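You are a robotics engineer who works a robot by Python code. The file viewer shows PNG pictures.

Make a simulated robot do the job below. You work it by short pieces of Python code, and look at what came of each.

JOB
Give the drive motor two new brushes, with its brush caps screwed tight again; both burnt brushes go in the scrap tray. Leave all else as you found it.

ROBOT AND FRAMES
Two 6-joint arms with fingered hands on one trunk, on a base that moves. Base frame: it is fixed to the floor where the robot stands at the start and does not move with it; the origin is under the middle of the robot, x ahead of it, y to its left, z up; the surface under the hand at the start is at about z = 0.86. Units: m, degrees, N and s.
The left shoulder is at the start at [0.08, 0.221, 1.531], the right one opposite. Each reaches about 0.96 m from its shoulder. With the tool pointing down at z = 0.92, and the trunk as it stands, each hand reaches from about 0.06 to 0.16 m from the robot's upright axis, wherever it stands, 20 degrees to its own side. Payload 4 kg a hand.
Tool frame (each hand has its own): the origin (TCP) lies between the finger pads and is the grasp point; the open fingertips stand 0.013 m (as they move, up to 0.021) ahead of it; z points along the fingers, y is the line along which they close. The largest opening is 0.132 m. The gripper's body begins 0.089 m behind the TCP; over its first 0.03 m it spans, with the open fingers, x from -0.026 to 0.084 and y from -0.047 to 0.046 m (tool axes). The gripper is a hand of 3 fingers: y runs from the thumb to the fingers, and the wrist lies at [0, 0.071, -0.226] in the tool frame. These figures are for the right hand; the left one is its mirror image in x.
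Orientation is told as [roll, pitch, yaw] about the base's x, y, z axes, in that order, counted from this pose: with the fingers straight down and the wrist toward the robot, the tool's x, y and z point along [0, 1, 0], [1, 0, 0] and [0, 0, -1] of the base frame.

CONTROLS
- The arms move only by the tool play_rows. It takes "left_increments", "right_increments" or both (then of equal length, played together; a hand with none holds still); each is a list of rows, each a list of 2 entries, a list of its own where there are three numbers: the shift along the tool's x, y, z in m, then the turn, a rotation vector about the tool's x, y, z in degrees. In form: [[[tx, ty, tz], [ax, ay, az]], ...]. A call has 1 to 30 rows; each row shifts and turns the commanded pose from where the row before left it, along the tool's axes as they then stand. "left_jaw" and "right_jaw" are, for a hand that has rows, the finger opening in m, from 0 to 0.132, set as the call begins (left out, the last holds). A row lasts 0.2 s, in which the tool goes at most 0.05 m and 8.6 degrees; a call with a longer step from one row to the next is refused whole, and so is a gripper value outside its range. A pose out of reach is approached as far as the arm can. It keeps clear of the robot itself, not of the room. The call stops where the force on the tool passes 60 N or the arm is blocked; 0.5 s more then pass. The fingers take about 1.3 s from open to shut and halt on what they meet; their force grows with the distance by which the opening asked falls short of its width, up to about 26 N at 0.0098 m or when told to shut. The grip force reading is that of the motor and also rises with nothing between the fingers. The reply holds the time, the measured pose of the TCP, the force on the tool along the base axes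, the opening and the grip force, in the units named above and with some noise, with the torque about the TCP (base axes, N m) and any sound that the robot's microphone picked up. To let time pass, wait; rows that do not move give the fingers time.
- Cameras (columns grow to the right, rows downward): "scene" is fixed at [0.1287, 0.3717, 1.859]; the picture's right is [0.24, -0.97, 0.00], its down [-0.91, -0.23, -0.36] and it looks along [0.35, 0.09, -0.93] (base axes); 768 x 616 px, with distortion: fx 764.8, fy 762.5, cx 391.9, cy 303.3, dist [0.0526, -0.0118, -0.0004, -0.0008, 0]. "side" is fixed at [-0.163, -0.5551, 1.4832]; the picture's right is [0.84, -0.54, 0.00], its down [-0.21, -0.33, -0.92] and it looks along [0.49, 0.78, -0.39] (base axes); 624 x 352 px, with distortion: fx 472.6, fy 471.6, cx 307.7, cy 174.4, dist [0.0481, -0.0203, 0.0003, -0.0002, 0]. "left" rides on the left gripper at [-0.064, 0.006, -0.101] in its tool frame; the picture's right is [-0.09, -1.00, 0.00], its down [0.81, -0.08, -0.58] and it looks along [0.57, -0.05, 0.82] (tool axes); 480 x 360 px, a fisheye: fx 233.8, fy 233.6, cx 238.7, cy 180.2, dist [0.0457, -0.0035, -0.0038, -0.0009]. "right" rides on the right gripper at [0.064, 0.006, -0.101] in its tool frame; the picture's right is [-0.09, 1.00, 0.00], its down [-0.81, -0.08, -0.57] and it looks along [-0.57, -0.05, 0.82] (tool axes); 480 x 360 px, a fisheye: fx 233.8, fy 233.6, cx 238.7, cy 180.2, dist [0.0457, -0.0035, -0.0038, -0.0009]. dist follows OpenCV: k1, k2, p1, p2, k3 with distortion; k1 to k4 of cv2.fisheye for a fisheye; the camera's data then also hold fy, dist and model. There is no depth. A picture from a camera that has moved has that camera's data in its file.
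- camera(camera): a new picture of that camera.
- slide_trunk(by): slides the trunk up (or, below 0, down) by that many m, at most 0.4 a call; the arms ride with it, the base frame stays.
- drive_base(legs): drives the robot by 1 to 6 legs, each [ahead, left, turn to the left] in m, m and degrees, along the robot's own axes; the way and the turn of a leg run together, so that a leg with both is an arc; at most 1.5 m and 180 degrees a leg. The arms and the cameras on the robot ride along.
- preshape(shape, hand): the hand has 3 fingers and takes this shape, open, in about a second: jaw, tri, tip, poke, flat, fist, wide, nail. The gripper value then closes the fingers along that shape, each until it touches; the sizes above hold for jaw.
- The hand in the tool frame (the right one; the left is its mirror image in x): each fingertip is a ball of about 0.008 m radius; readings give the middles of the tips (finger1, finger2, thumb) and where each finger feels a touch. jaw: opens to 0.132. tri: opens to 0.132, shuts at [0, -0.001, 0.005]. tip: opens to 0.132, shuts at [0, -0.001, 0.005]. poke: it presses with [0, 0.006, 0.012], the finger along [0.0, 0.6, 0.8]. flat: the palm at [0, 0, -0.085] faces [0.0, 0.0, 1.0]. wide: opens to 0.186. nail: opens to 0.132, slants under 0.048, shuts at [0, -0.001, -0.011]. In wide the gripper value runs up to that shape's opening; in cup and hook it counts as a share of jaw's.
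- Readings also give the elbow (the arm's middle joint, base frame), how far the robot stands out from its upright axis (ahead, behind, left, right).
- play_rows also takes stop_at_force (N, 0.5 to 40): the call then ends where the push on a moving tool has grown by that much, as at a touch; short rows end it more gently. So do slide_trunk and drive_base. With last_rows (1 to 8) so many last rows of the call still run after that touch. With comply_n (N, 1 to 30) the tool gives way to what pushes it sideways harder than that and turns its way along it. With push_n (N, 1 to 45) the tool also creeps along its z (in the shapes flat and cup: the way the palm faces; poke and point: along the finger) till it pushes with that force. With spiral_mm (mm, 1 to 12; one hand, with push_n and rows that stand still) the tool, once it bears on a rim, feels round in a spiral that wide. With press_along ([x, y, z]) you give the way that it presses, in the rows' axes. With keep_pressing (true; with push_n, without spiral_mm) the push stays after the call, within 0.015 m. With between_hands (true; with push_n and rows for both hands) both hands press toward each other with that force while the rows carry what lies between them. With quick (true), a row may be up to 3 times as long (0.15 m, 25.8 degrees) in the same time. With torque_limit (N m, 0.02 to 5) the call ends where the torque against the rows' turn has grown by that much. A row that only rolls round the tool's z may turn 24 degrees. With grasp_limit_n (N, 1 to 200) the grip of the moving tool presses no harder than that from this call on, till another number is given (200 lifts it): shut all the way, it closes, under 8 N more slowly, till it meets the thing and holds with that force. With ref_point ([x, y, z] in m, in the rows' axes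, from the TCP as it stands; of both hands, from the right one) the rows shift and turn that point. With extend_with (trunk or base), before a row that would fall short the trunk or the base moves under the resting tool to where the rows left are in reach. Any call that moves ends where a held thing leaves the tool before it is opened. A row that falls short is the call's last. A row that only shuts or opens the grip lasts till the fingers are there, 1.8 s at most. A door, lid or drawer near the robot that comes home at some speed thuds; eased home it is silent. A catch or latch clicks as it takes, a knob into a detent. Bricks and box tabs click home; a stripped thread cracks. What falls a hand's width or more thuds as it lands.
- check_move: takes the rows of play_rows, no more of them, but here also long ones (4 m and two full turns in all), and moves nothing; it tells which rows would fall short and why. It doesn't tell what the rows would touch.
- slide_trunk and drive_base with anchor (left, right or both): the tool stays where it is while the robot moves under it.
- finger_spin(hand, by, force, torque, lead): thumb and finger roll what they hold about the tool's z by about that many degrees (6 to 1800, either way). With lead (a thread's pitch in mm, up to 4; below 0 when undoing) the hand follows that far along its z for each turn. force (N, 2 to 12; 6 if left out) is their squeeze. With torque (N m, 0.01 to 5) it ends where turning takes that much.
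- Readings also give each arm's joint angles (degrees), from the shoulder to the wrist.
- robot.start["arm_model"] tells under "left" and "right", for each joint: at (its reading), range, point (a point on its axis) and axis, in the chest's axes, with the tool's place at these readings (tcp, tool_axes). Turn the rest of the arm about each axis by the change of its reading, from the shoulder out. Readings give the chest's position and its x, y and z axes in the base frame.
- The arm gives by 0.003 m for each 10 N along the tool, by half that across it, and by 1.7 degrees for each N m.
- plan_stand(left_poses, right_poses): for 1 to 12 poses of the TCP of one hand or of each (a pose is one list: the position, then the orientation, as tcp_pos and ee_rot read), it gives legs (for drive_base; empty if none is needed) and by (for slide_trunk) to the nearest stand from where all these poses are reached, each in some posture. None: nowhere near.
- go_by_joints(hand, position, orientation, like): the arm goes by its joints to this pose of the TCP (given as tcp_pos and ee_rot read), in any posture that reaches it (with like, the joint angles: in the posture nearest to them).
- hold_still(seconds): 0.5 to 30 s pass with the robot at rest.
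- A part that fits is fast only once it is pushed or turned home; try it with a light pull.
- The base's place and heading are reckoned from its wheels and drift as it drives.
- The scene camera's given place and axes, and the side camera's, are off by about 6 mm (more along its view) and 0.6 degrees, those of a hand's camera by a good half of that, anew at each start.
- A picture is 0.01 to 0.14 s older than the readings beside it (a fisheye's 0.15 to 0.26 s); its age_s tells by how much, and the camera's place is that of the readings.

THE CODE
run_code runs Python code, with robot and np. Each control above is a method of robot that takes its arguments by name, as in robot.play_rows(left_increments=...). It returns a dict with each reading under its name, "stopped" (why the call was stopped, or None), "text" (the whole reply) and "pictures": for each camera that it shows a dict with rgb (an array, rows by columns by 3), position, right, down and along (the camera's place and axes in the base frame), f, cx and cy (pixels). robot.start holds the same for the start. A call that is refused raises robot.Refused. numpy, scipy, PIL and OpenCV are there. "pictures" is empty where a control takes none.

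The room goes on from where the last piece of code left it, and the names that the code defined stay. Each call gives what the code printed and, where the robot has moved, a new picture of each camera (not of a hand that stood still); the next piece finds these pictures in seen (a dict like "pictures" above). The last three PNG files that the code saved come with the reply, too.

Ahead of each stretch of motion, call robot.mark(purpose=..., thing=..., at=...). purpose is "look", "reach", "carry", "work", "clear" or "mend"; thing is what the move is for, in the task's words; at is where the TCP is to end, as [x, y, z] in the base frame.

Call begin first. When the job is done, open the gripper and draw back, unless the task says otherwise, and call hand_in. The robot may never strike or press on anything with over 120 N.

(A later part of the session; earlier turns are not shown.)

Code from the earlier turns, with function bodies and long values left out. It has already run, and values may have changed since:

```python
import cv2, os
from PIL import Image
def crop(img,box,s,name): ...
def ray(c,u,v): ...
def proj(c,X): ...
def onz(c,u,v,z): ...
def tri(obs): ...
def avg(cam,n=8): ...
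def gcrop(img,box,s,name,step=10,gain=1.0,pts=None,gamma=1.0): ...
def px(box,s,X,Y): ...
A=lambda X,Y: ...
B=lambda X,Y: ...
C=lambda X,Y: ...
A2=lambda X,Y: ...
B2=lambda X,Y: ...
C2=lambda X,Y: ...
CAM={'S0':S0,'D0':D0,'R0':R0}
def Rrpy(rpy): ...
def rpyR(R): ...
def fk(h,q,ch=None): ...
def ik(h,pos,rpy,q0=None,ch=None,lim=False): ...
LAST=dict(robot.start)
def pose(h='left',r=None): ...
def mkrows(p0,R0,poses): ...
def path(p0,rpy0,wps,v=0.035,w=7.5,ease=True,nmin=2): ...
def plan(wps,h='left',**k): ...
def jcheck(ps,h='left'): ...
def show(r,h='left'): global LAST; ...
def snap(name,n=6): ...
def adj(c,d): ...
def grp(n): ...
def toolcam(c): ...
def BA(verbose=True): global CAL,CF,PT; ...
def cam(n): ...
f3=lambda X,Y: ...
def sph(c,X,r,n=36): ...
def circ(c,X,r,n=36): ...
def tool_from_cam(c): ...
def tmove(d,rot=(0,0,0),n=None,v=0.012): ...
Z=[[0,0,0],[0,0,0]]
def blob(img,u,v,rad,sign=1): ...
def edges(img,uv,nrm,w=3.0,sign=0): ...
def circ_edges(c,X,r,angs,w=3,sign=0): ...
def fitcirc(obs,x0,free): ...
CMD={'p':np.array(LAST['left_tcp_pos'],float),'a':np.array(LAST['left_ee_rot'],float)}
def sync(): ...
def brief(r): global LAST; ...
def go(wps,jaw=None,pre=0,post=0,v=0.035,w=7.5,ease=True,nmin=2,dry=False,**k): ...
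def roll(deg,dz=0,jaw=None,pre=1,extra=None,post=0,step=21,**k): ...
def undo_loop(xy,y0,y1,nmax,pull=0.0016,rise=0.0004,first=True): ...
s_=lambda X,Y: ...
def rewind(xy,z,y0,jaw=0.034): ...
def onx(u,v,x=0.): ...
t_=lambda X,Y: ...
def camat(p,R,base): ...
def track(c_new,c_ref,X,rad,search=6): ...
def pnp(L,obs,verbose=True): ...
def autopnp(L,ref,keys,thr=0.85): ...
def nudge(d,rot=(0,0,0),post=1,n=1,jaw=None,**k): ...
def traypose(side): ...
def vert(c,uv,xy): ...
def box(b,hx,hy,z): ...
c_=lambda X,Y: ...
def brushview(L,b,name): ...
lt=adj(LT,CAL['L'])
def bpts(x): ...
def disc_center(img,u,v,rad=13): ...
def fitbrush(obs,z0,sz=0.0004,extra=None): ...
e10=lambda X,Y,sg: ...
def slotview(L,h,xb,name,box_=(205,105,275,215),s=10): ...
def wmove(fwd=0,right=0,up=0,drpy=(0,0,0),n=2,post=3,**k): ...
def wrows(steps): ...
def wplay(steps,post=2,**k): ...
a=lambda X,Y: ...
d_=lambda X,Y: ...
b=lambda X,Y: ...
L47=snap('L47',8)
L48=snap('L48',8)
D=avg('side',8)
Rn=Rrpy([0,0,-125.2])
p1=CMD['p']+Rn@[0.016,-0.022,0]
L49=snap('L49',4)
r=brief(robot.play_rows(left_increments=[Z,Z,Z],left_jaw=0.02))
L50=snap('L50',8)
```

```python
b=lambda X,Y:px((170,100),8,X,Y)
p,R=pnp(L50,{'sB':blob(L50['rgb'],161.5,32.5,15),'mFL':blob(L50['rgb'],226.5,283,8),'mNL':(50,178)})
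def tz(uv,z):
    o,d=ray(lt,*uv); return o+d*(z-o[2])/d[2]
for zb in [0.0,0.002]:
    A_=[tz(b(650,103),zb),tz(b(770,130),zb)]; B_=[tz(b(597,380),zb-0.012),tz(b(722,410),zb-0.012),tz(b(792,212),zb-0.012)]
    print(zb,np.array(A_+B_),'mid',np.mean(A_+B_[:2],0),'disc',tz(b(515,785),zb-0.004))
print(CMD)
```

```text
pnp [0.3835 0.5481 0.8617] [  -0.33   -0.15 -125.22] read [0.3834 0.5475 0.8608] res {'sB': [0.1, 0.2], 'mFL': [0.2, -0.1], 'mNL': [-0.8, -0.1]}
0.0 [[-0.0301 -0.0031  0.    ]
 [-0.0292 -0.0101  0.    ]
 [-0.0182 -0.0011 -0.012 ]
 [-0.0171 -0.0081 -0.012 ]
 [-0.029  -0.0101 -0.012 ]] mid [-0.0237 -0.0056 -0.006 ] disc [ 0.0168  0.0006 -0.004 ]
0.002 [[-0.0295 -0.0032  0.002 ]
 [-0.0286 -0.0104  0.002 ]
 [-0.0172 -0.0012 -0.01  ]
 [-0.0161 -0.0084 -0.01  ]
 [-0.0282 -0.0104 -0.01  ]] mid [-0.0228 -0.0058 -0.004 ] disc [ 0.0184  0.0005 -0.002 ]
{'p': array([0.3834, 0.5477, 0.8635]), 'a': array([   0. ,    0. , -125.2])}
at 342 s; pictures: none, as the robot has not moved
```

```python
Rn=Rrpy(CMD['a']); p1=CMD['p']+Rn@[-0.0204,-0.0054,0]
r=go([(CMD['p']+Rn@[-0.006,-0.0035,-0.002],[0,0,-125.8]),(p1,[0,0,-126.5])],v=0.006,jaw=0.025,post=1)
r=brief(robot.play_rows(left_increments=[Z]*5,push_n=2)); sync()
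L51=snap('L51',8)
gcrop(L51['rgb'],(170,110,310,250),7,'a.png',gain=1.8,pts=proj(lt,np.array([[x,y,-0.0145] for x in (-0.009,0.003) for y in (-0.004,0.004)])))
print(r['left_joint angles'])
```

```text
343.7 stop: None p [0.3703, 0.5647, 0.8619] [0.0, 0.1, -126.5] F [1.0, 0.7, 0.2] M [0.0, 0.01, 0.01] open 0.0245 gf 0.1 {}
344.9 stop: None p [0.3717, 0.5649, 0.8585] [0.0, 0.2, -126.5] F [0.2, 0.8, 0.7] M [0.0, 0.01, -0.02] open 0.0245 gf 0.1 {'left_mean force': [0.16, 0.15, 0.35], 'left_touch': [None, None, [0.0009, -0.0201, -0.0006]]}
[49.2, 2.6, 0.0, 73.1, -4.8, -35.5, -172.8]
at 345 s; pictures: scene, left, side, a.png
```

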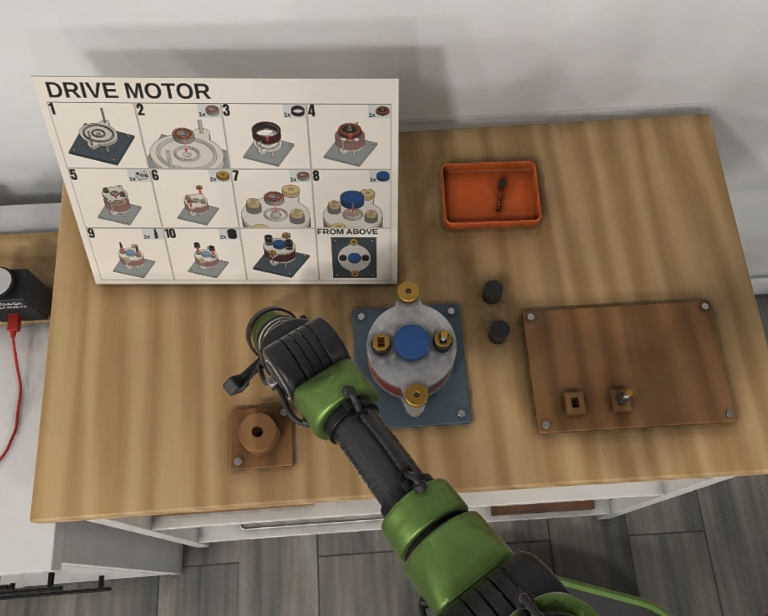

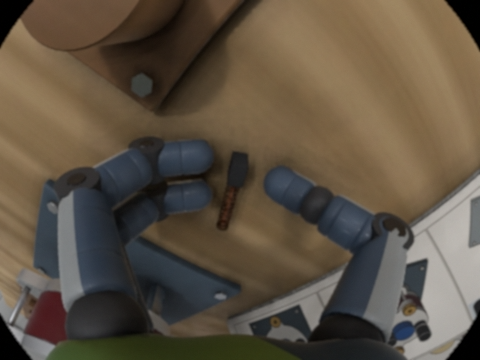

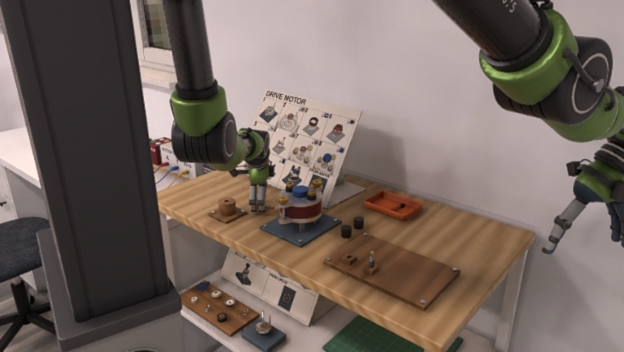

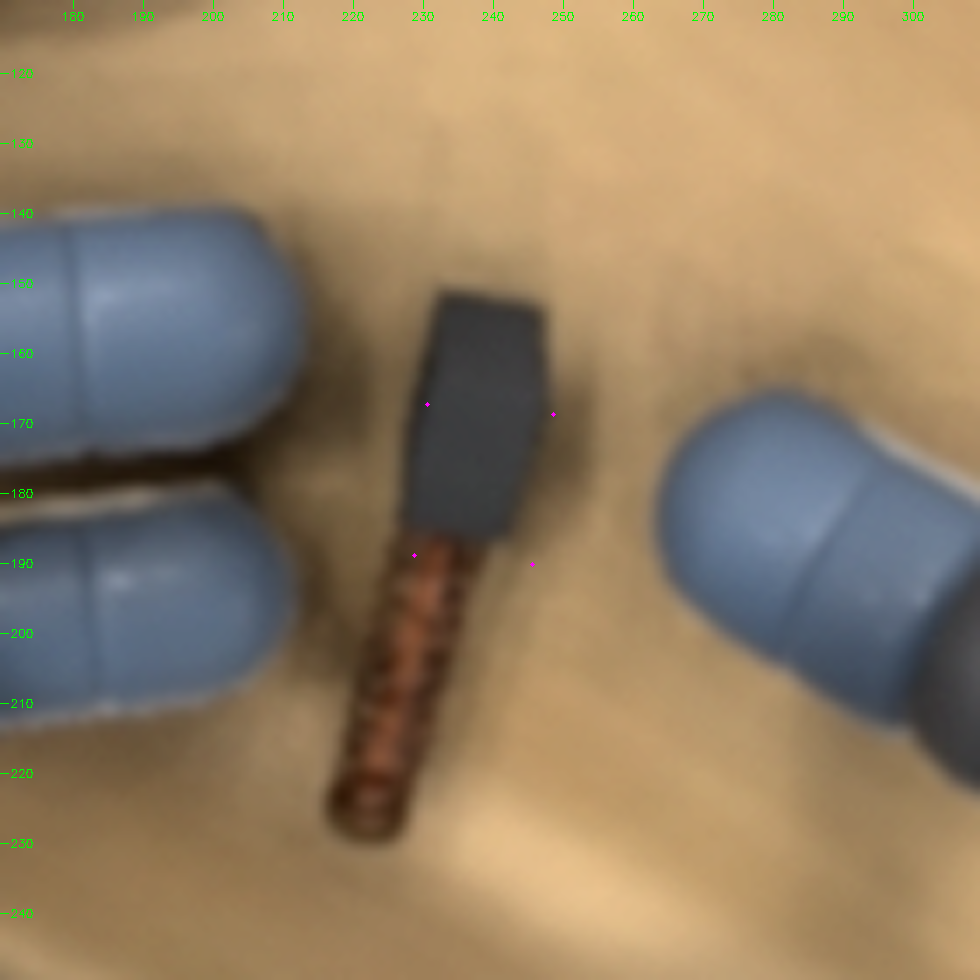

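```python
r=brief(robot.play_rows(left_increments=[[[-0.001,0,0],[0,0,0]]]+[Z]*5,left_jaw=0.0,grasp_limit_n=5,push_n=3)); sync(); print(r['left_fingertips'])
L52=snap('L52',6)
gcrop(L52['rgb'],(170,110,310,250),6,'a.png',gain=1.8)
t=r.get('left_touch')
if t and all(x is not None for x in t):
    r=brief(robot.play_rows(left_increments=[[[0,0,-0.004],[0,0,0]],[[0,0,-0.008],[0,0,0]],[[0,0,-0.008],[0,0,0]],Z,Z,Z])); CMD['p'][2]+=0.02; print(r['left_fingertips'])
    L53=snap('L53',6); gcrop(L53['rgb'],(170,110,310,250),6,'b.png',gain=1.8)
```

```text
346.2 stop: None p [0.3696, 0.5658, 0.8582] [0.0, 0.2, -126.5] F [0.1, 0.1, 2.4] M [0.03, 0.01, -0.03] open 0.0055 gf 5.1 {'left_mean force': [0.28, 0.19, 1.63], 'left_touch': [[-0.0086, 0.0056, -0.0108], [0.0112, 0.0046, -0.0103], [-0.0005, -0.0043, -0.01]]}
[[-0.0127, 0.0108, -0.0114], [0.0118, 0.01, -0.0114], [-0.0006, -0.0098, -0.0126]]
347.5 stop: None p [0.3715, 0.5646, 0.8761] [0.0, 0.2, -126.5] F [-0.6, 0.1, 0.4] M [0.0, 0.03, 0.02] open 0.0047 gf 3.4 {'left_mean force': [-0.03, 0.05, 0.26], 'left_touch': [[-0.0066, 0.0041, -0.0108], [0.0078, 0.0042, -0.0084], [0.0, -0.0029, -0.0115]]}
[[-0.012, 0.0106, -0.0117], [0.0124, 0.0092, -0.0119], [-0.0006, -0.0098, -0.0126]]
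at 348 s; pictures: scene, left, side, a.png, b.png
```

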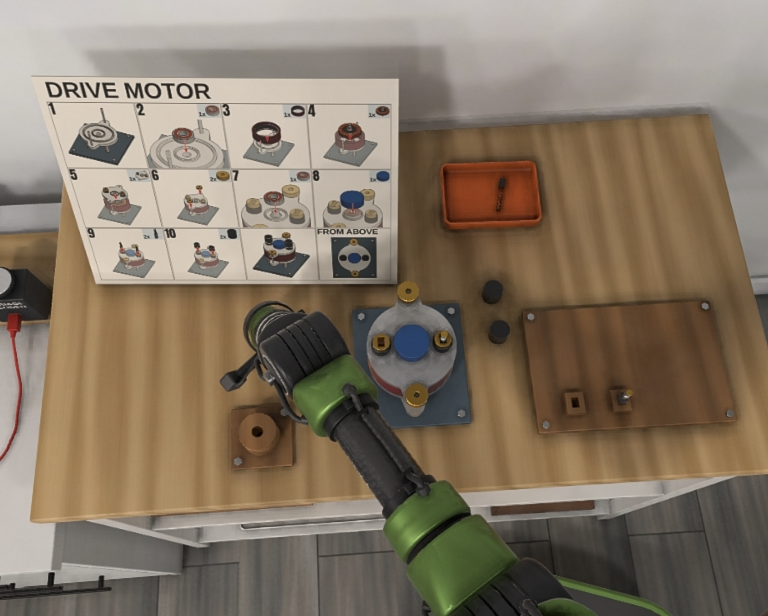

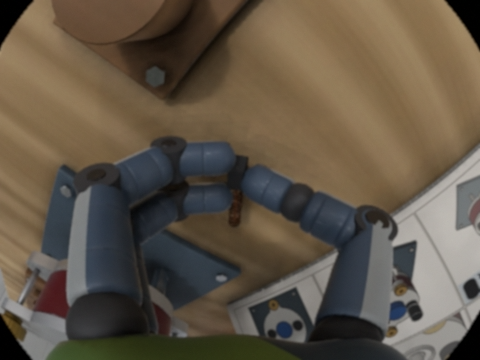

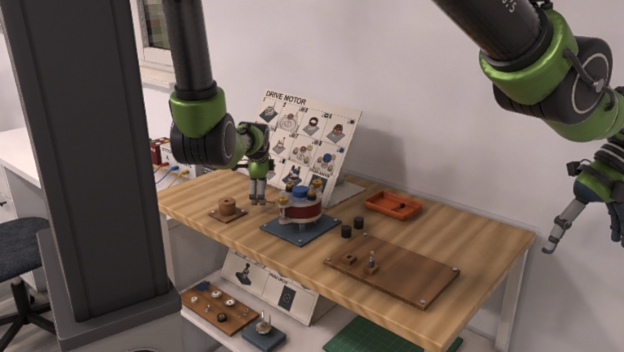

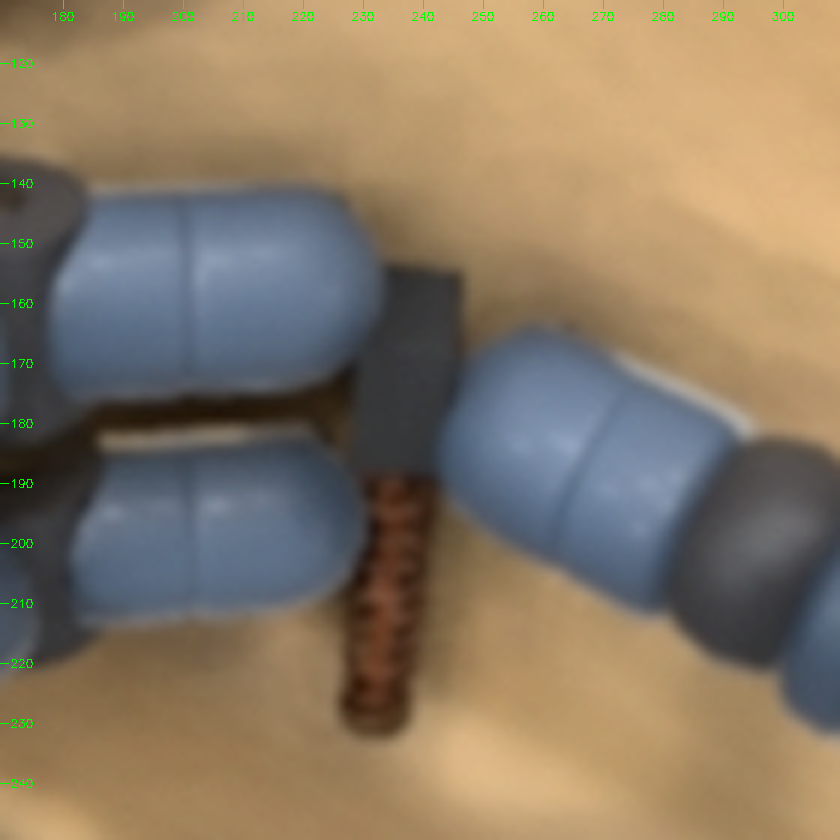

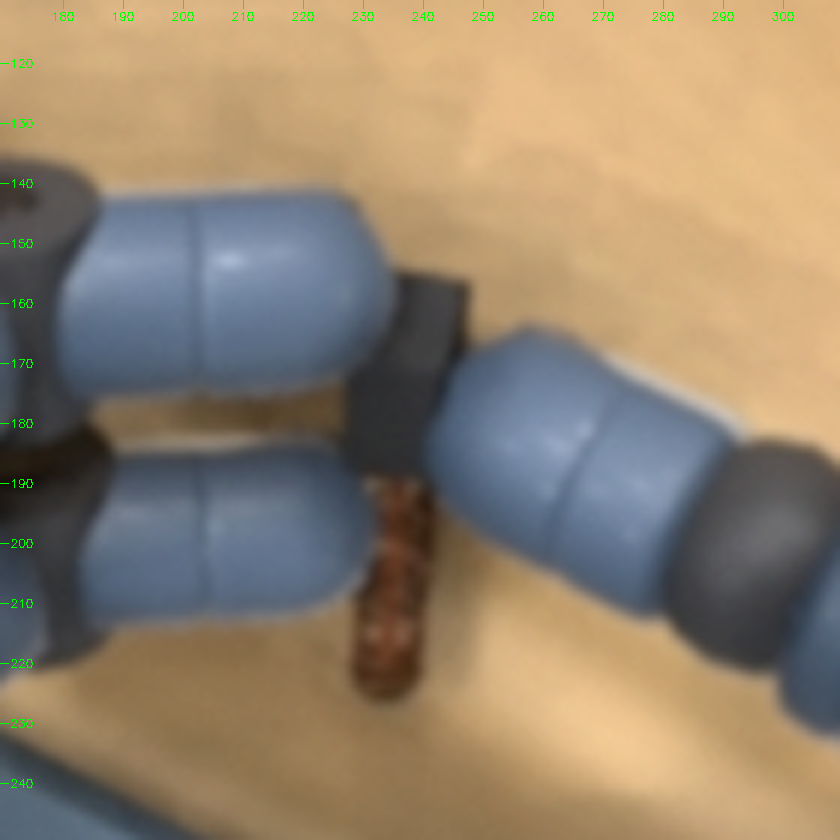

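```python
r=brief(robot.hold_still(seconds=2.0)); print(r['left_fingertips'])
L54=snap('L54',6); gcrop(L54['rgb'],(170,110,310,250),6,'b.png',gain=1.8)
```

```text
349.5 stop: None p [0.3715, 0.5646, 0.8762] [0.0, 0.2, -126.5] F [0.1, 0.3, 0.6] M [-0.02, 0.02, 0.01] open 0.0001 gf 4.7 {'left_mean force': [0.01, -0.01, -0.1]}
[[-0.0127, 0.004, -0.0106], [0.0115, 0.0044, -0.0115], [0.0001, -0.0046, -0.0129]]
at 350 s; pictures: scene, left, side, b.png
```

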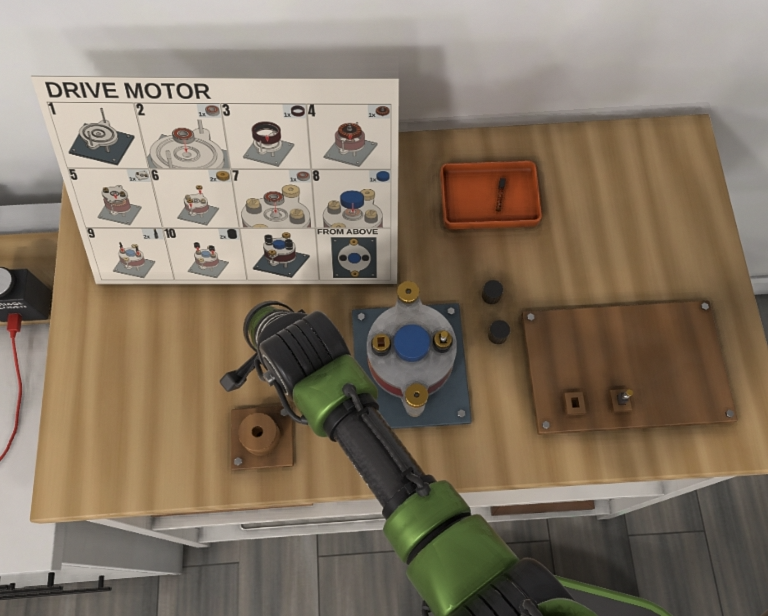

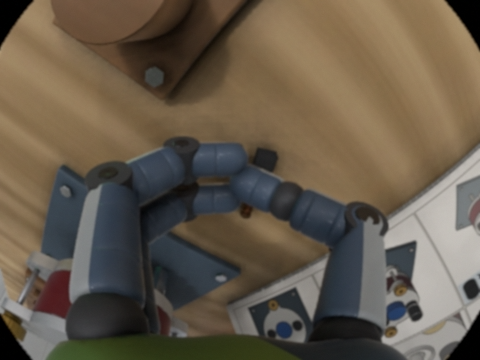

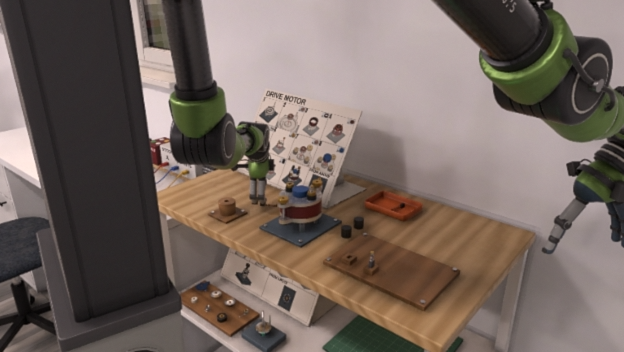

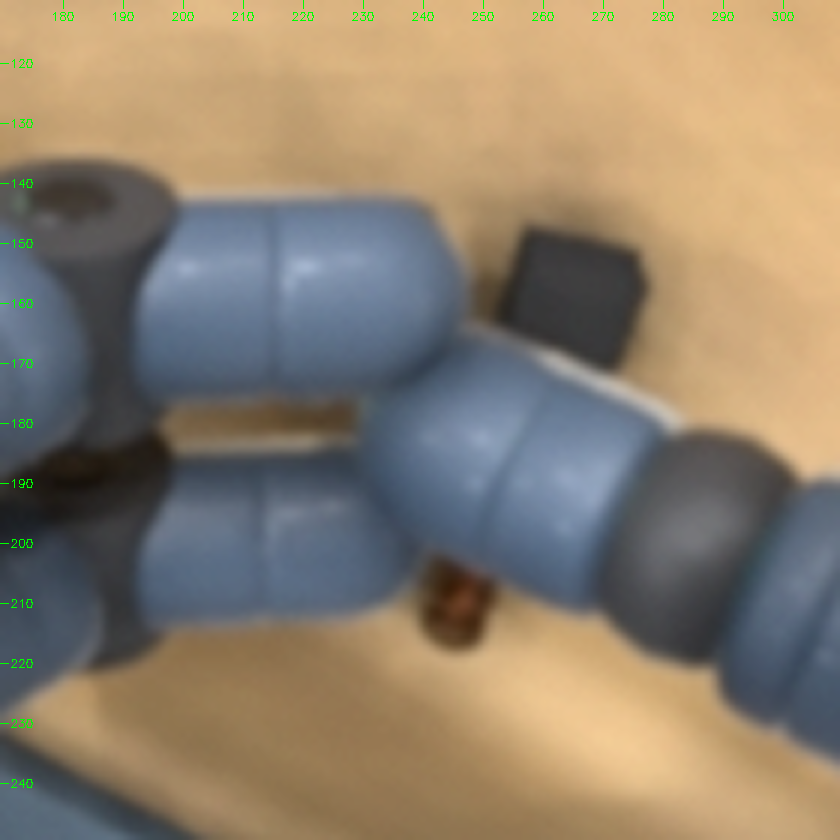

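```python
r=brief(robot.play_rows(left_increments=[Z,Z,Z],left_jaw=0.03))
L55=snap('L55',10); gcrop(L55['rgb'],(205,130,305,230),10,'b.png',gain=1.8,step=5)
p,R=pnp(L55,{'sB':blob(L55['rgb'],154,76,15),'mFL':blob(L55['rgb'],221.5,278.5,8),'mNL':blob(L55['rgb'],66,191,8)})
gcrop(L55['rgb'],(0,0,480,360),2,'a.png',gain=1.2,step=20)
```

```text
350.9 stop: None p [0.3715, 0.5646, 0.8761] [0.0, 0.2, -126.5] F [0.4, -0.1, 0.2] M [0.0, -0.03, 0.03] open 0.0294 gf 0.1 {'left_mean force': [-0.01, 0.32, -0.08]}
pnp [0.3714 0.5652 0.8763] [   0.07    0.42 -126.62] read [0.3715 0.5646 0.8761] res {'sB': [-0.0, 0.2], 'mFL': [0.2, 0.3], 'mNL': [-0.1, -10.5]}
at 351 s; pictures: scene, left, side, b.png, a.png
```

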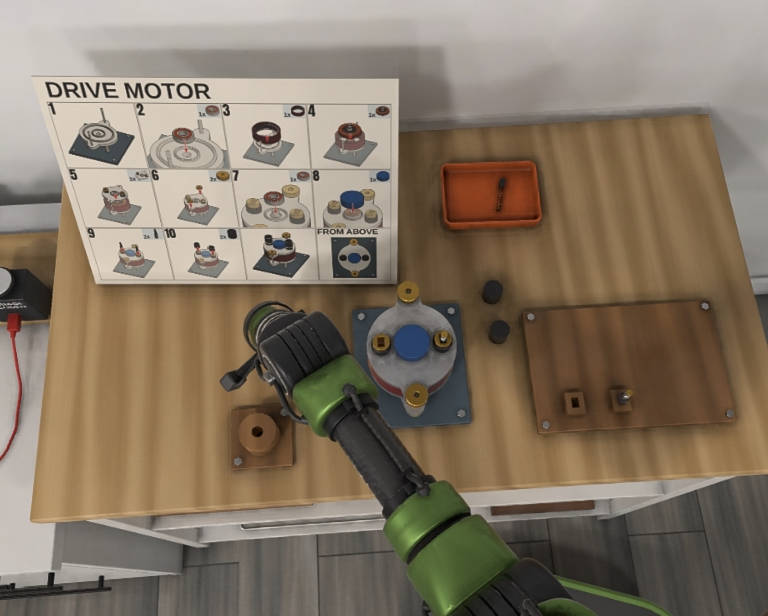

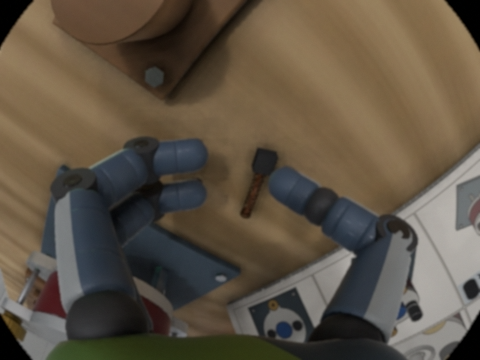

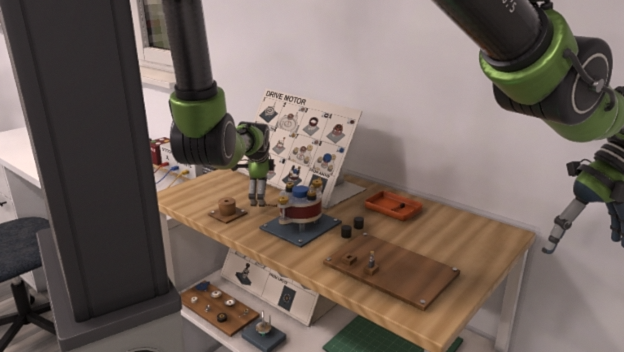

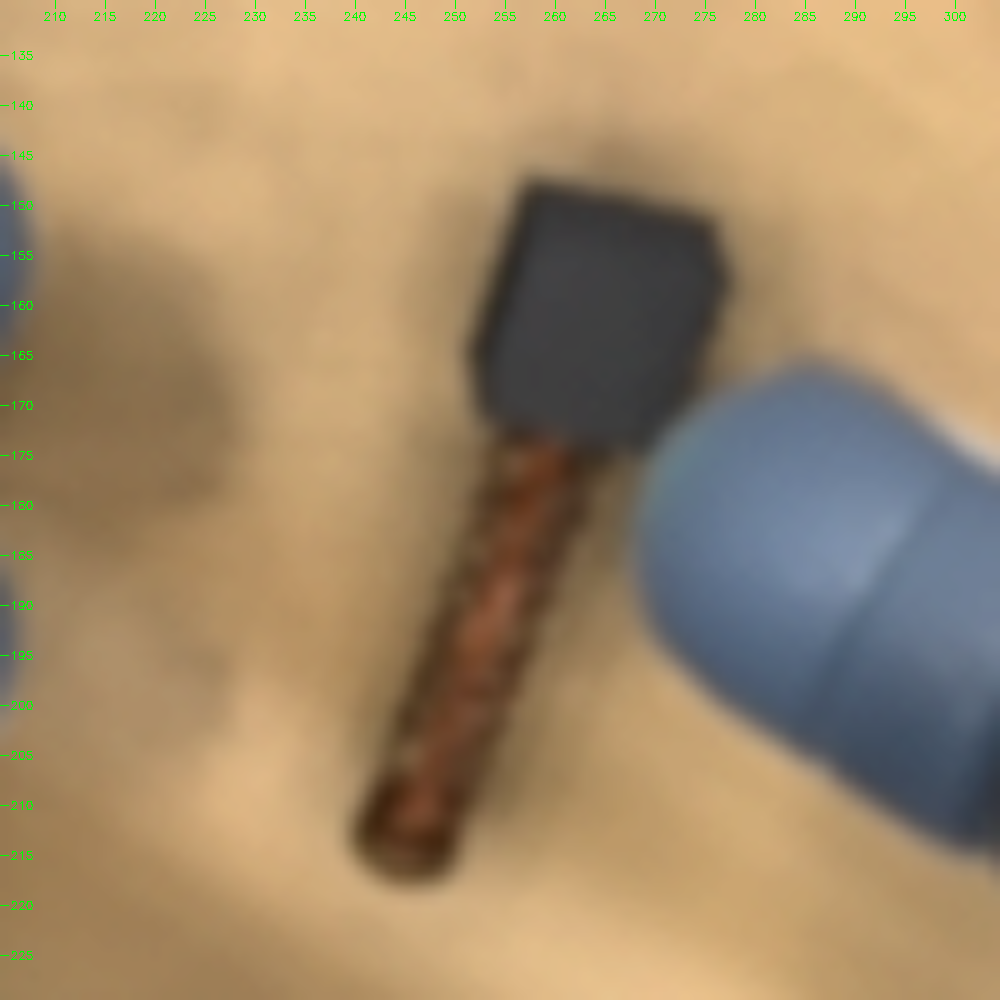

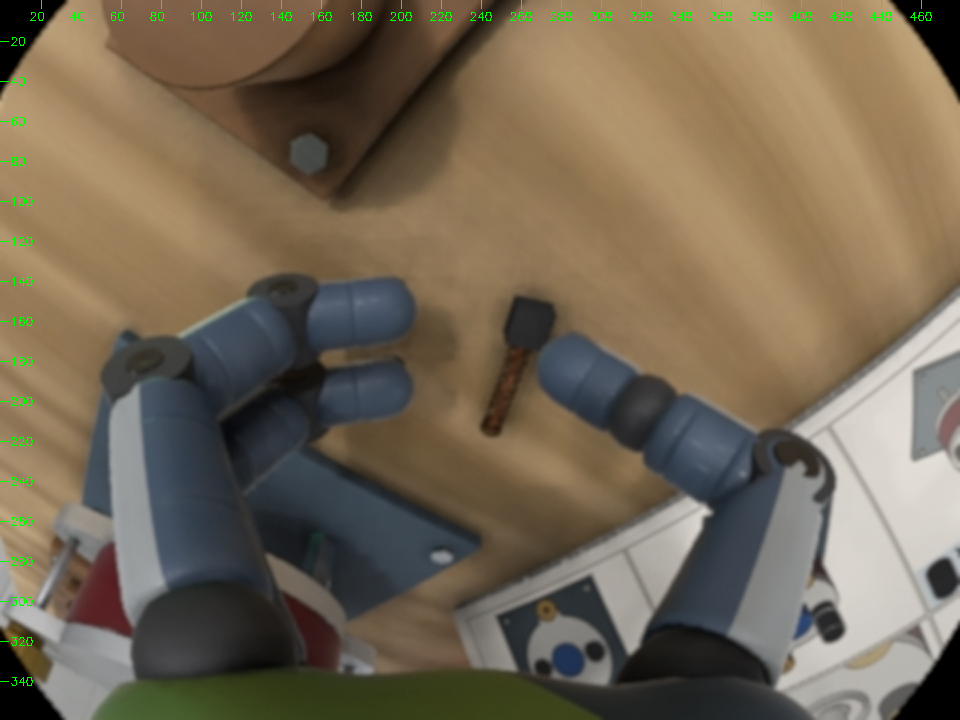

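```python
L=snap('L56',8)
Image.fromarray(cv2.resize(np.clip(L['rgb'].astype(np.float32)*1.6,0,255).astype(np.uint8),None,fx=2,fy=2,interpolation=cv2.INTER_CUBIC)).save('a.png')
gcrop(L['rgb'],(215,125,305,230),9,'b.png',gain=2.0,step=5)
S=avg('scene',6); Image.fromarray(S['rgb']).save('c.png')
print(LAST)
```

```text
orce': [-0.4, 0.5, 0.8], 'right_moment': [0.0, 0.01, -0.03], 'right_opening': 0.1318, 'right_grasp_force': 0.1, 'right_shape': 'jaw', 'right_fingertips': [[0.0117, 0.0746, 0.005], [-0.0118, 0.0742, 0.005], [0.0001, -0.0754, 0.0038]], 'right_joint angles': [-1.1, 50.1, 0.0, 28.5, 14.6, -115.8, 23.0], 'right_elbow': [0.3904, -0.2141, 1.3691], 'trunk travel left (down, up)': [-0.832, 0.008], 'robot x, y, heading': [-0.003, -0.0006, -0.2], 'stands out': [0.779, 0.29, 0.634, 0.293], 'chest position': [0.0042, 0.0004, 1.5802], 'chest axes': [[1.0, 0.0, -0.0027], [0.0, 1.0, -0.0007], [0.0027, 0.0007, 1.0]], 'pictures': {'scene': {'position': array([0.1287, 0.3717, 1.859 ]), 'right': array([ 0.2414, -0.9704,  0.    ]), 'down': array([-0.9058, -0.2253, -0.359 ]), 'along': array([ 0.3483,  0.0866, -0.9334]), 'f': 764.8, 'cx': 391.9, 'cy': 303.3, 'fy': 762.5, 'dist': array([ 0.0526, -0.0118, -0.0004, -0.0008,  0.    ]), 'model': 'radial', 'age_s': 0.047, 'rgb': array([[[207, 202, 201],
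        [207, 202, 201],
        [206, 202, 201],
        ...,
        [180, 176, 175],
        [182, 177, 176],
        [182, 177, 176]],

       [[204, 201, 199],
        [204, 200, 198],
        [204, 200, 198],
        ...,
        [181, 177, 175],
        [182, 178, 176],
        [182, 178, 176]],

       [[204, 200, 198],
        [203, 199, 197],
        [204, 199, 198],
        ...,
        [182, 178, 175],
        [183, 179, 176],
        [181, 177, 174]],

       ...,

       [[102,  95,  87],
        [103,  96,  88],
        [102,  96,  88],
        ...,
        [ 86,  84,  82],
        [ 78,  77,  74],
        [ 73,  72,  68]],

       [[102,  95,  87],
        [102,  95,  87],
        [101,  94,  86],
        ...,
        [ 73,  70,  69],
        [ 79,  77,  74],
        [ 85,  84,  80]],

       [[ 99,  92,  84],
        [100,  94,  87],
        [ 99,  93,  86],
        ...,
        [ 56,  53,  52],
        [ 61,  59,  57],
        [ 68,  67,  65]]], shape=(616, 768, 3), dtype=uint8)}, 'right': {'position': array([0.5654, 0.1638, 1.0864]), 'right': array([ 0.9957, -0.0924, -0.0007]), 'down': array([-0.0751, -0.8136,  0.5765]), 'along': array([-0.0539, -0.5741, -0.8171]), 'f': 233.8, 'cx': 238.7, 'cy': 180.2, 'fy': 233.6, 'dist': array([ 0.0457, -0.0035, -0.0038, -0.0009]), 'model': 'fisheye', 'age_s': 0.205, 'rgb': array([[[1, 0, 0],
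        [0, 0, 0],
        [0, 1, 0],
        ...,
        [0, 0, 1],
        [0, 0, 0],
        [0, 0, 0]],

       [[0, 0, 0],
        [0, 0, 0],
        [1, 1, 0],
        ...,
        [0, 1, 1],
        [0, 0, 0],
        [0, 1, 0]],

       [[0, 1, 0],
        [1, 1, 1],
        [0, 0, 0],
        ...,
        [0, 1, 0],
        [0, 0, 0],
        [0, 0, 0]],

       ...,

       [[2, 2, 1],
        [1, 0, 0],
        [0, 0, 0],
        ...,
        [1, 0, 1],
        [0, 0, 0],
        [0, 0, 0]],

       [[1, 1, 0],
        [0, 0, 0],
        [1, 0, 0],
        ...,
        [0, 0, 0],
        [0, 0, 0],
        [0, 0, 0]],

       [[1, 1, 1],
        [0, 0, 0],
        [0, 0, 0],
        ...,
        [1, 1, 0],
        [0, 0, 0],
        [0, 0, 0]]], shape=(360, 480, 3), dtype=uint8)}, 'left': {'position': array([0.2613, 0.6779, 1.0985]), 'right': array([-0.9957, -0.0926,  0.0017]), 'down': array([-0.0749,  0.8153,  0.574 ]), 'along': array([-0.0545,  0.5715, -0.8188]), 'f': 233.8, 'cx': 238.7, 'cy': 180.2, 'fy': 233.6, 'dist': array([ 0.0457, -0.0035, -0.0038, -0.0009]), 'model': 'fisheye', 'age_s': 0.239, 'rgb': array([[[0, 0, 0],
        [0, 1, 0],
        [0, 0, 0],
        ...,
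        [0, 0, 0],
        [0, 0, 1],
        [0, 0, 0]],

       [[1, 1, 1],
        [0, 0, 0],
        [0, 0, 0],
        ...,
        [0, 0, 0],
        [0, 0, 0],
        [0, 0, 0]],

       [[0, 0, 0],
        [0, 0, 0],
        [0, 0, 1],
        ...,
        [0, 0, 0],
        [1, 1, 0],
        [1, 1, 1]],

       ...,

       [[0, 0, 0],
        [1, 0, 0],
        [1, 1, 0],
        ...,
        [0, 0, 0],
        [0, 0, 0],
        [0, 0, 0]],

       [[1, 0, 0],
        [0, 0, 0],
        [1, 1, 0],
        ...,
        [0, 0, 0],
        [0, 1, 0],
        [1, 1, 1]],

       [[1, 1, 0],
        [0, 0, 0],
        [0, 0, 0],
        ...,
        [1, 0, 0],
        [1, 0, 0],
        [1, 1, 0]]], shape=(360, 480, 3), dtype=uint8)}, 'side': {'position': array([-0.163 , -0.5551,  1.4832]), 'right': array([ 0.844 , -0.5363,  0.    ]), 'down': array([-0.2081, -0.3276, -0.9216]), 'along': array([ 0.4942,  0.7779, -0.3881]), 'f': 472.6, 'cx': 307.7, 'cy': 174.4, 'fy': 471.6, 'dist': array([ 0.0481, -0.0203,  0.0003, -0.0002,  0.    ]), 'model': 'radial', 'age_s': 0.05, 'rgb': array([[[ 59,  52,  55],
        [ 59,  53,  56],
        [ 58,  53,  55],
        ...,
        [174, 159, 159],
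        [174, 160, 159],
        [175, 161, 160]],

       [[ 62,  56,  57],
        [ 59,  54,  55],
        [ 57,  52,  54],
        ...,
        [174, 159, 159],
        [174, 159, 158],
        [175, 160, 159]],

       [[ 63,  58,  58],
        [ 59,  54,  55],
        [ 58,  52,  54],
        ...,
        [173, 159, 159],
        [174, 160, 159],
        [173, 159, 158]],

       ...,

       [[ 19,  16,  16],
        [ 21,  18,  17],
        [ 20,  16,  14],
        ...,
        [154, 141, 139],
        [153, 142, 139],
        [154, 142, 139]],

       [[ 20,  17,  17],
        [ 21,  17,  16],
        [ 25,  19,  16],
        ...,
        [152, 141, 138],
        [153, 142, 139],
        [154, 142, 140]],

       [[ 22,  18,  17],
        [ 21,  16,  14],
        [ 43,  35,  32],
        ...,
        [152, 141, 138],
        [153, 142, 139],
        [153, 141, 139]]], shape=(352, 624, 3), dtype=uint8)}}, 'arm_model': {'left': {'at': [65.0, 31.26, 0.0, 64.3, -38.28, -110.08, -73.84], 'range': [[-107.0, 107.0], [-66.0, 124.0], [0.0, 0.0], [2.0, 147.0], [-164.0, 164.0], [-115.0, 115.0], [-172.0, 172.0]], 'point': [[0.0759, 0.2171, 0.1044], [0.0762, 0.2173, 0.0008], [0.1011, 0.2704, -0.0952], [0.1729, 0.4237, -0.2993], [0.2205, 0.5258, -0.3261], [0.3183, 0.7356, -0.3029], [0.2735, 0.7358, -0.3567]], 'axis': [[-0.0025, -0.0023, 1.0], [0.9063, -0.4227, 0.0013], [0.0, 0.0, 0.0], [0.9063, -0.4227, 0.0013], [-0.4205, -0.9018, -0.0999], [0.7383, -0.2761, -0.6153], [0.6396, -0.0027, 0.7687]], 'slides': [False, False, False, False, False, False, False], 'tcp': [0.2485, 0.7364, -0.5288], 'tool_axes': [[-0.0001, 1.0, 0.0035], [1.0, 0.0001, 0.0041], [0.0041, 0.0035, -1.0]]}, 'right': {'at': [-30.08, 46.89, 0.0, 34.53, 20.97, -115.74, 33.36], 'range': [[-107.0, 107.0], [-66.0,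 124.0], [0.0, 0.0], [2.0, 147.0], [-164.0, 164.0], [-115.0, 115.0], [-172.0, 172.0]], 'point': [[0.0759, -0.2246, 0.1034], [0.0762, -0.2243, -0.0002], [0.1474, -0.183, -0.0768], [0.336, -0.0736, -0.2278], [0.4249, -0.0221, -0.2813], [0.624, 0.0932, -0.3152], [0.5792, 0.0934, -0.369]], 'axis': [[0.0025, 0.0023, -1.0], [0.5012, -0.8653, -0.0007], [0.0, 0.0, 0.0], [0.5012, -0.8653, -0.0007], [0.856, 0.4959, -0.1459], [0.4227, -0.834, -0.3548], [-0.6399, 0.0026, -0.7685]], 'slides': [False, False, False, False, False, False, False], 'tcp': [0.5541, 0.094, -0.5411], 'tool_axes': [[-0.0001, 1.0, 0.0035], [1.0, 0.0001, 0.0038], [0.0038, 0.0035, -1.0]]}}, "left joints allow a turn about the tool's z of": [0.0, -350.0], 'left_mean force': [-0.01, 0.32, -0.08], 'right_mean force': [-0.28, 0.0, -0.11], 'fingers rolled': -330.0, 'strokes': 7, 'left_touch': [[-0.0066, 0.0041, -0.0108], [0.0078, 0.0042, -0.0084], [0.0, -0.0029, -0.0115]], "right joints allow a turn about the tool's z of": [150.0, -190.0], 'stopped in row 3 (left hand)': 'the torque grew by the amount asked; the commanded pose is now the measured one', 'stopped in row 4 (left hand)': 'the torque grew by the amount asked; the commanded pose is now the measured one', 'stopped in row 7 (left hand)': "the force on the tool changed by as much as was asked; the commanded pose now lies on the row's line, as far along as the tool got", 'heard': 'thud'}
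at 351 s; pictures: a.png, b.png, c.png
```

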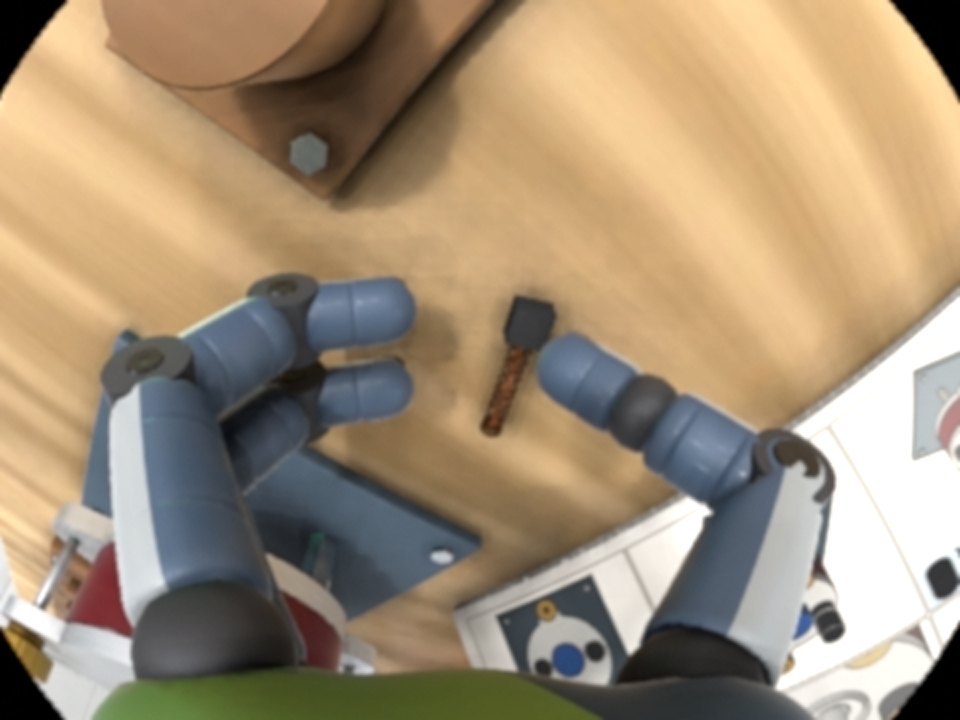

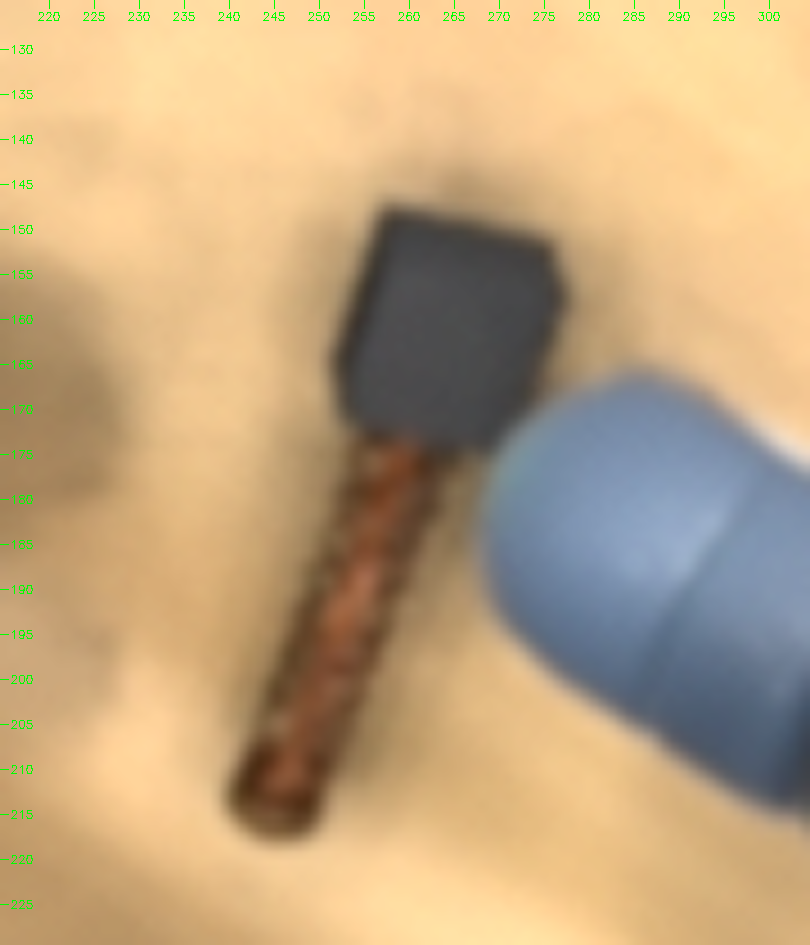

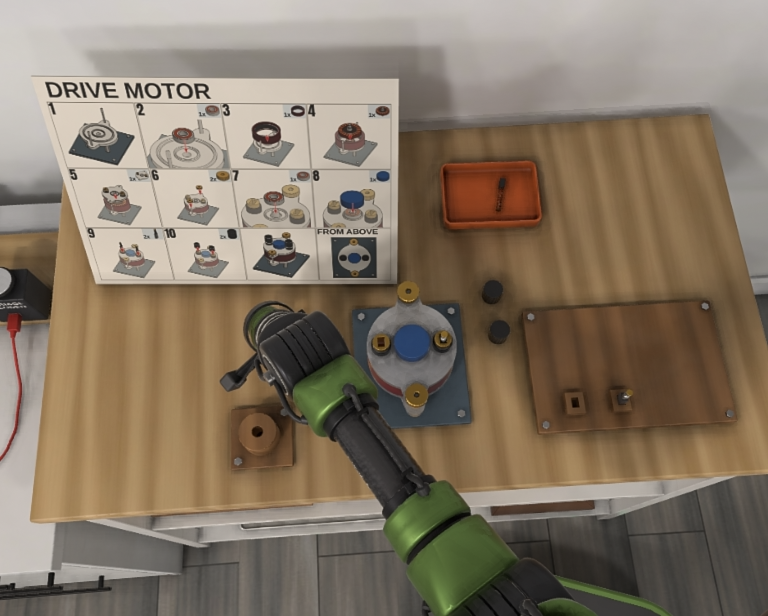

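```python
ks=[k for k in CAM if k.startswith('L') and k[1:].isdigit() and int(k[1:])>=40]
print(ks)
tiles=[]
for k in ks:
    c=CAM[k]; r=c['r']
    print(k,r['clock'],r['left_tcp_pos'],r['left_ee_rot'],r['left_opening'],r['left_grasp_force'],r['left_shape'],r['left_fingertips'],r.get('left_touch'))
    im=np.clip(c['rgb'][110:240,175:305].astype(np.float32)*1.9,0,255).astype(np.uint8)
    im=cv2.resize(im,None,fx=2.6,fy=2.6,interpolation=cv2.INTER_CUBIC).copy()
    cv2.putText(im,k,(5,20),0,0.7,(0,255,0),2); tiles.append(im)
while len(tiles)%4: tiles.append(np.zeros_like(tiles[0]))
Image.fromarray(np.vstack([np.hstack(tiles[i:i+4]) for i in range(0,len(tiles),4)])).save('a.png')
for nm,uv,z in [('bn1',(257,147.5),0.0155),('bn2',(275.5,151.5),0.0155),('tf1',(253,171),0.0075),('tf2',(269.5,175),0.0075),('disc',(245,213),0.012),('sp0',(258.5,174),0.0115)]:
    print(nm,tz(uv,z))
```

```text
['L40', 'L41', 'L42', 'L43', 'L44', 'L45', 'L46', 'L47', 'L48', 'L49', 'L50', 'L51', 'L52', 'L53', 'L54', 'L55', 'L56']
L40 316.8 [0.4246, 0.3756, 0.9887] [2.7, -3.3, -74.5] 0.0157 0.0 tip [[-0.0113, 0.0158, 0.0043], [0.0115, 0.0158, 0.007], [-0.0001, -0.017, 0.0037]] [[-0.0048, 0.0075, 0.0048], [0.0065, 0.0057, 0.0048], [0.0004, -0.002, 0.0044]]
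L41 319.7 [0.4108, 0.4458, 0.99] [0.1, -0.2, -77.7] 0.0157 0.1 tip [[-0.0113, 0.0158, 0.0043], [0.0115, 0.0158, 0.007], [-0.0001, -0.017, 0.0037]] [[-0.0048, 0.0075, 0.0048], [0.0065, 0.0057, 0.0048], [0.0004, -0.002, 0.0044]]
L42 321.9 [0.4083, 0.4475, 0.9896] [0.2, -0.2, -77.7] 0.0001 4.7 tip [[-0.0123, 0.0067, 0.006], [0.0123, 0.0036, 0.0051], [0.0003, -0.0062, 0.0037]] [[-0.0084, 0.003, 0.006], None, [-0.0012, -0.0017, 0.0047]]
L43 324.9 [0.4093, 0.4484, 1.0347] [0.2, -0.2, -77.7] 0.0001 6.4 tip [[-0.012, 0.004, 0.0042], [0.0123, 0.0036, 0.0051], [0.0007, -0.0056, 0.0035]] [[-0.0084, 0.003, 0.006], None, [-0.0012, -0.0017, 0.0047]]
L44 329.2 [0.3553, 0.5397, 0.8809] [0.2, 0.0, -124.1] 0.029 0.1 nail [[-0.0118, 0.022, -0.0111], [0.0118, 0.0227, -0.0107], [-0.0001, -0.0236, -0.0124]] [[-0.0084, 0.003, 0.006], None, [-0.0012, -0.0017, 0.0047]]
L45 332.5 [0.3581, 0.5394, 0.8581] [0.1, 0.1, -125.0] 0.0288 0.1 nail [[-0.0118, 0.022, -0.0111], [0.0118, 0.0227, -0.0107], [-0.0001, -0.0236, -0.0124]] [None, None, [-0.0012, -0.0223, -0.0028]]
L46 335.1 [0.3576, 0.5389, 0.8579] [0.2, -0.1, -125.2] 0.0041 5.3 nail [[-0.0121, 0.0087, -0.0108], [0.0119, 0.0114, -0.0116], [0.0001, -0.0098, -0.0134]] [[-0.0111, 0.0023, -0.0085], [0.0121, 0.004, -0.0086], [-0.0005, -0.0051, -0.008]]
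L47 336.5 [0.3575, 0.5376, 0.8753] [0.2, -0.2, -125.2] 0.0017 4.5 nail [[-0.0119, 0.0074, -0.0109], [0.0121, 0.008, -0.0116], [0.0002, -0.0083, -0.013]] [[-0.0067, 0.0026, -0.0039], None, [-0.0046, -0.0061, -0.0031]]
L48 338.5 [0.3576, 0.5377, 0.8753] [0.2, -0.1, -125.0] 0.0 4.4 nail [[-0.0127, 0.0073, -0.0097], [0.0114, 0.0056, -0.0128], [0.0004, -0.0077, -0.0121]] [[-0.0074, 0.0022, -0.0038], None, [-0.0056, -0.0054, -0.002]]
L49 340.5 [0.3842, 0.5477, 0.8629] [-0.3, 0.2, -125.0] 0.0 5.2 nail [[-0.0127, 0.0073, -0.0097], [0.0122, 0.0062, -0.0131], [0.0001, -0.0095, -0.013]] [[-0.0074, 0.0016, -0.0034], [0.0073, -0.0002, -0.006], [-0.0042, -0.0049, -0.0027]]
L50 342.1 [0.3834, 0.5475, 0.8608] [-0.3, 0.0, -125.0] 0.0203 0.0 nail [[-0.0118, 0.0176, -0.0101], [0.0113, 0.0176, -0.0109], [0.0004, -0.0203, -0.0119]] [[-0.0074, 0.0016, -0.0034], [0.0073, -0.0002, -0.006], [-0.0042, -0.0049, -0.0027]]
L51 344.9 [0.3717, 0.5649, 0.8585] [0.0, 0.2, -126.5] 0.0245 0.1 nail [[-0.0125, 0.0198, -0.0113], [0.0119, 0.0195, -0.0112], [-0.0004, -0.0214, -0.0112]] [None, None, [0.0009, -0.0201, -0.0006]]
L52 346.2 [0.3696, 0.5658, 0.8582] [0.0, 0.2, -126.5] 0.0055 5.1 nail [[-0.0127, 0.0108, -0.0114], [0.0118, 0.01, -0.0114], [-0.0006, -0.0098, -0.0126]] [[-0.0086, 0.0056, -0.0108], [0.0112, 0.0046, -0.0103], [-0.0005, -0.0043, -0.01]]
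L53 347.5 [0.3715, 0.5646, 0.8761] [0.0, 0.2, -126.5] 0.0047 3.4 nail [[-0.012, 0.0106, -0.0117], [0.0124, 0.0092, -0.0119], [-0.0006, -0.0098, -0.0126]] [[-0.0066, 0.0041, -0.0108], [0.0078, 0.0042, -0.0084], [0.0, -0.0029, -0.0115]]
L54 349.5 [0.3715, 0.5646, 0.8762] [0.0, 0.2, -126.5] 0.0001 4.7 nail [[-0.0127, 0.004, -0.0106], [0.0115, 0.0044, -0.0115], [0.0001, -0.0046, -0.0129]] [[-0.0066, 0.0041, -0.0108], [0.0078, 0.0042, -0.0084], [0.0, -0.0029, -0.0115]]
L55 350.9 [0.3715, 0.5646, 0.8761] [0.0, 0.2, -126.5] 0.0294 0.1 nail [[-0.0121, 0.024, -0.0112], [0.0122, 0.0235, -0.0113], [0.0008, -0.0238, -0.0123]] [[-0.0066, 0.0041, -0.0108], [0.0078, 0.0042, -0.0084], [0.0, -0.0029, -0.0115]]
L56 350.9 [0.3715, 0.5646, 0.8761] [0.0, 0.2, -126.5] 0.0294 0.1 nail [[-0.0121, 0.024, -0.0112], [0.0122, 0.0235, -0.0113], [0.0008, -0.0238, -0.0123]] [[-0.0066, 0.0041, -0.0108], [0.0078, 0.0042, -0.0084], [0.0, -0.0029, -0.0115]]
bn1 [-0.0048 -0.0104  0.0155]
bn2 [-0.0034 -0.0213  0.0155]
tf1 [ 0.006  -0.0091  0.0075]
tf2 [ 0.0078 -0.0187  0.0075]
disc [ 0.0424 -0.0087  0.012 ]
sp0 [ 0.0103 -0.0131  0.0115]
at 351 s; pictures: a.png
```

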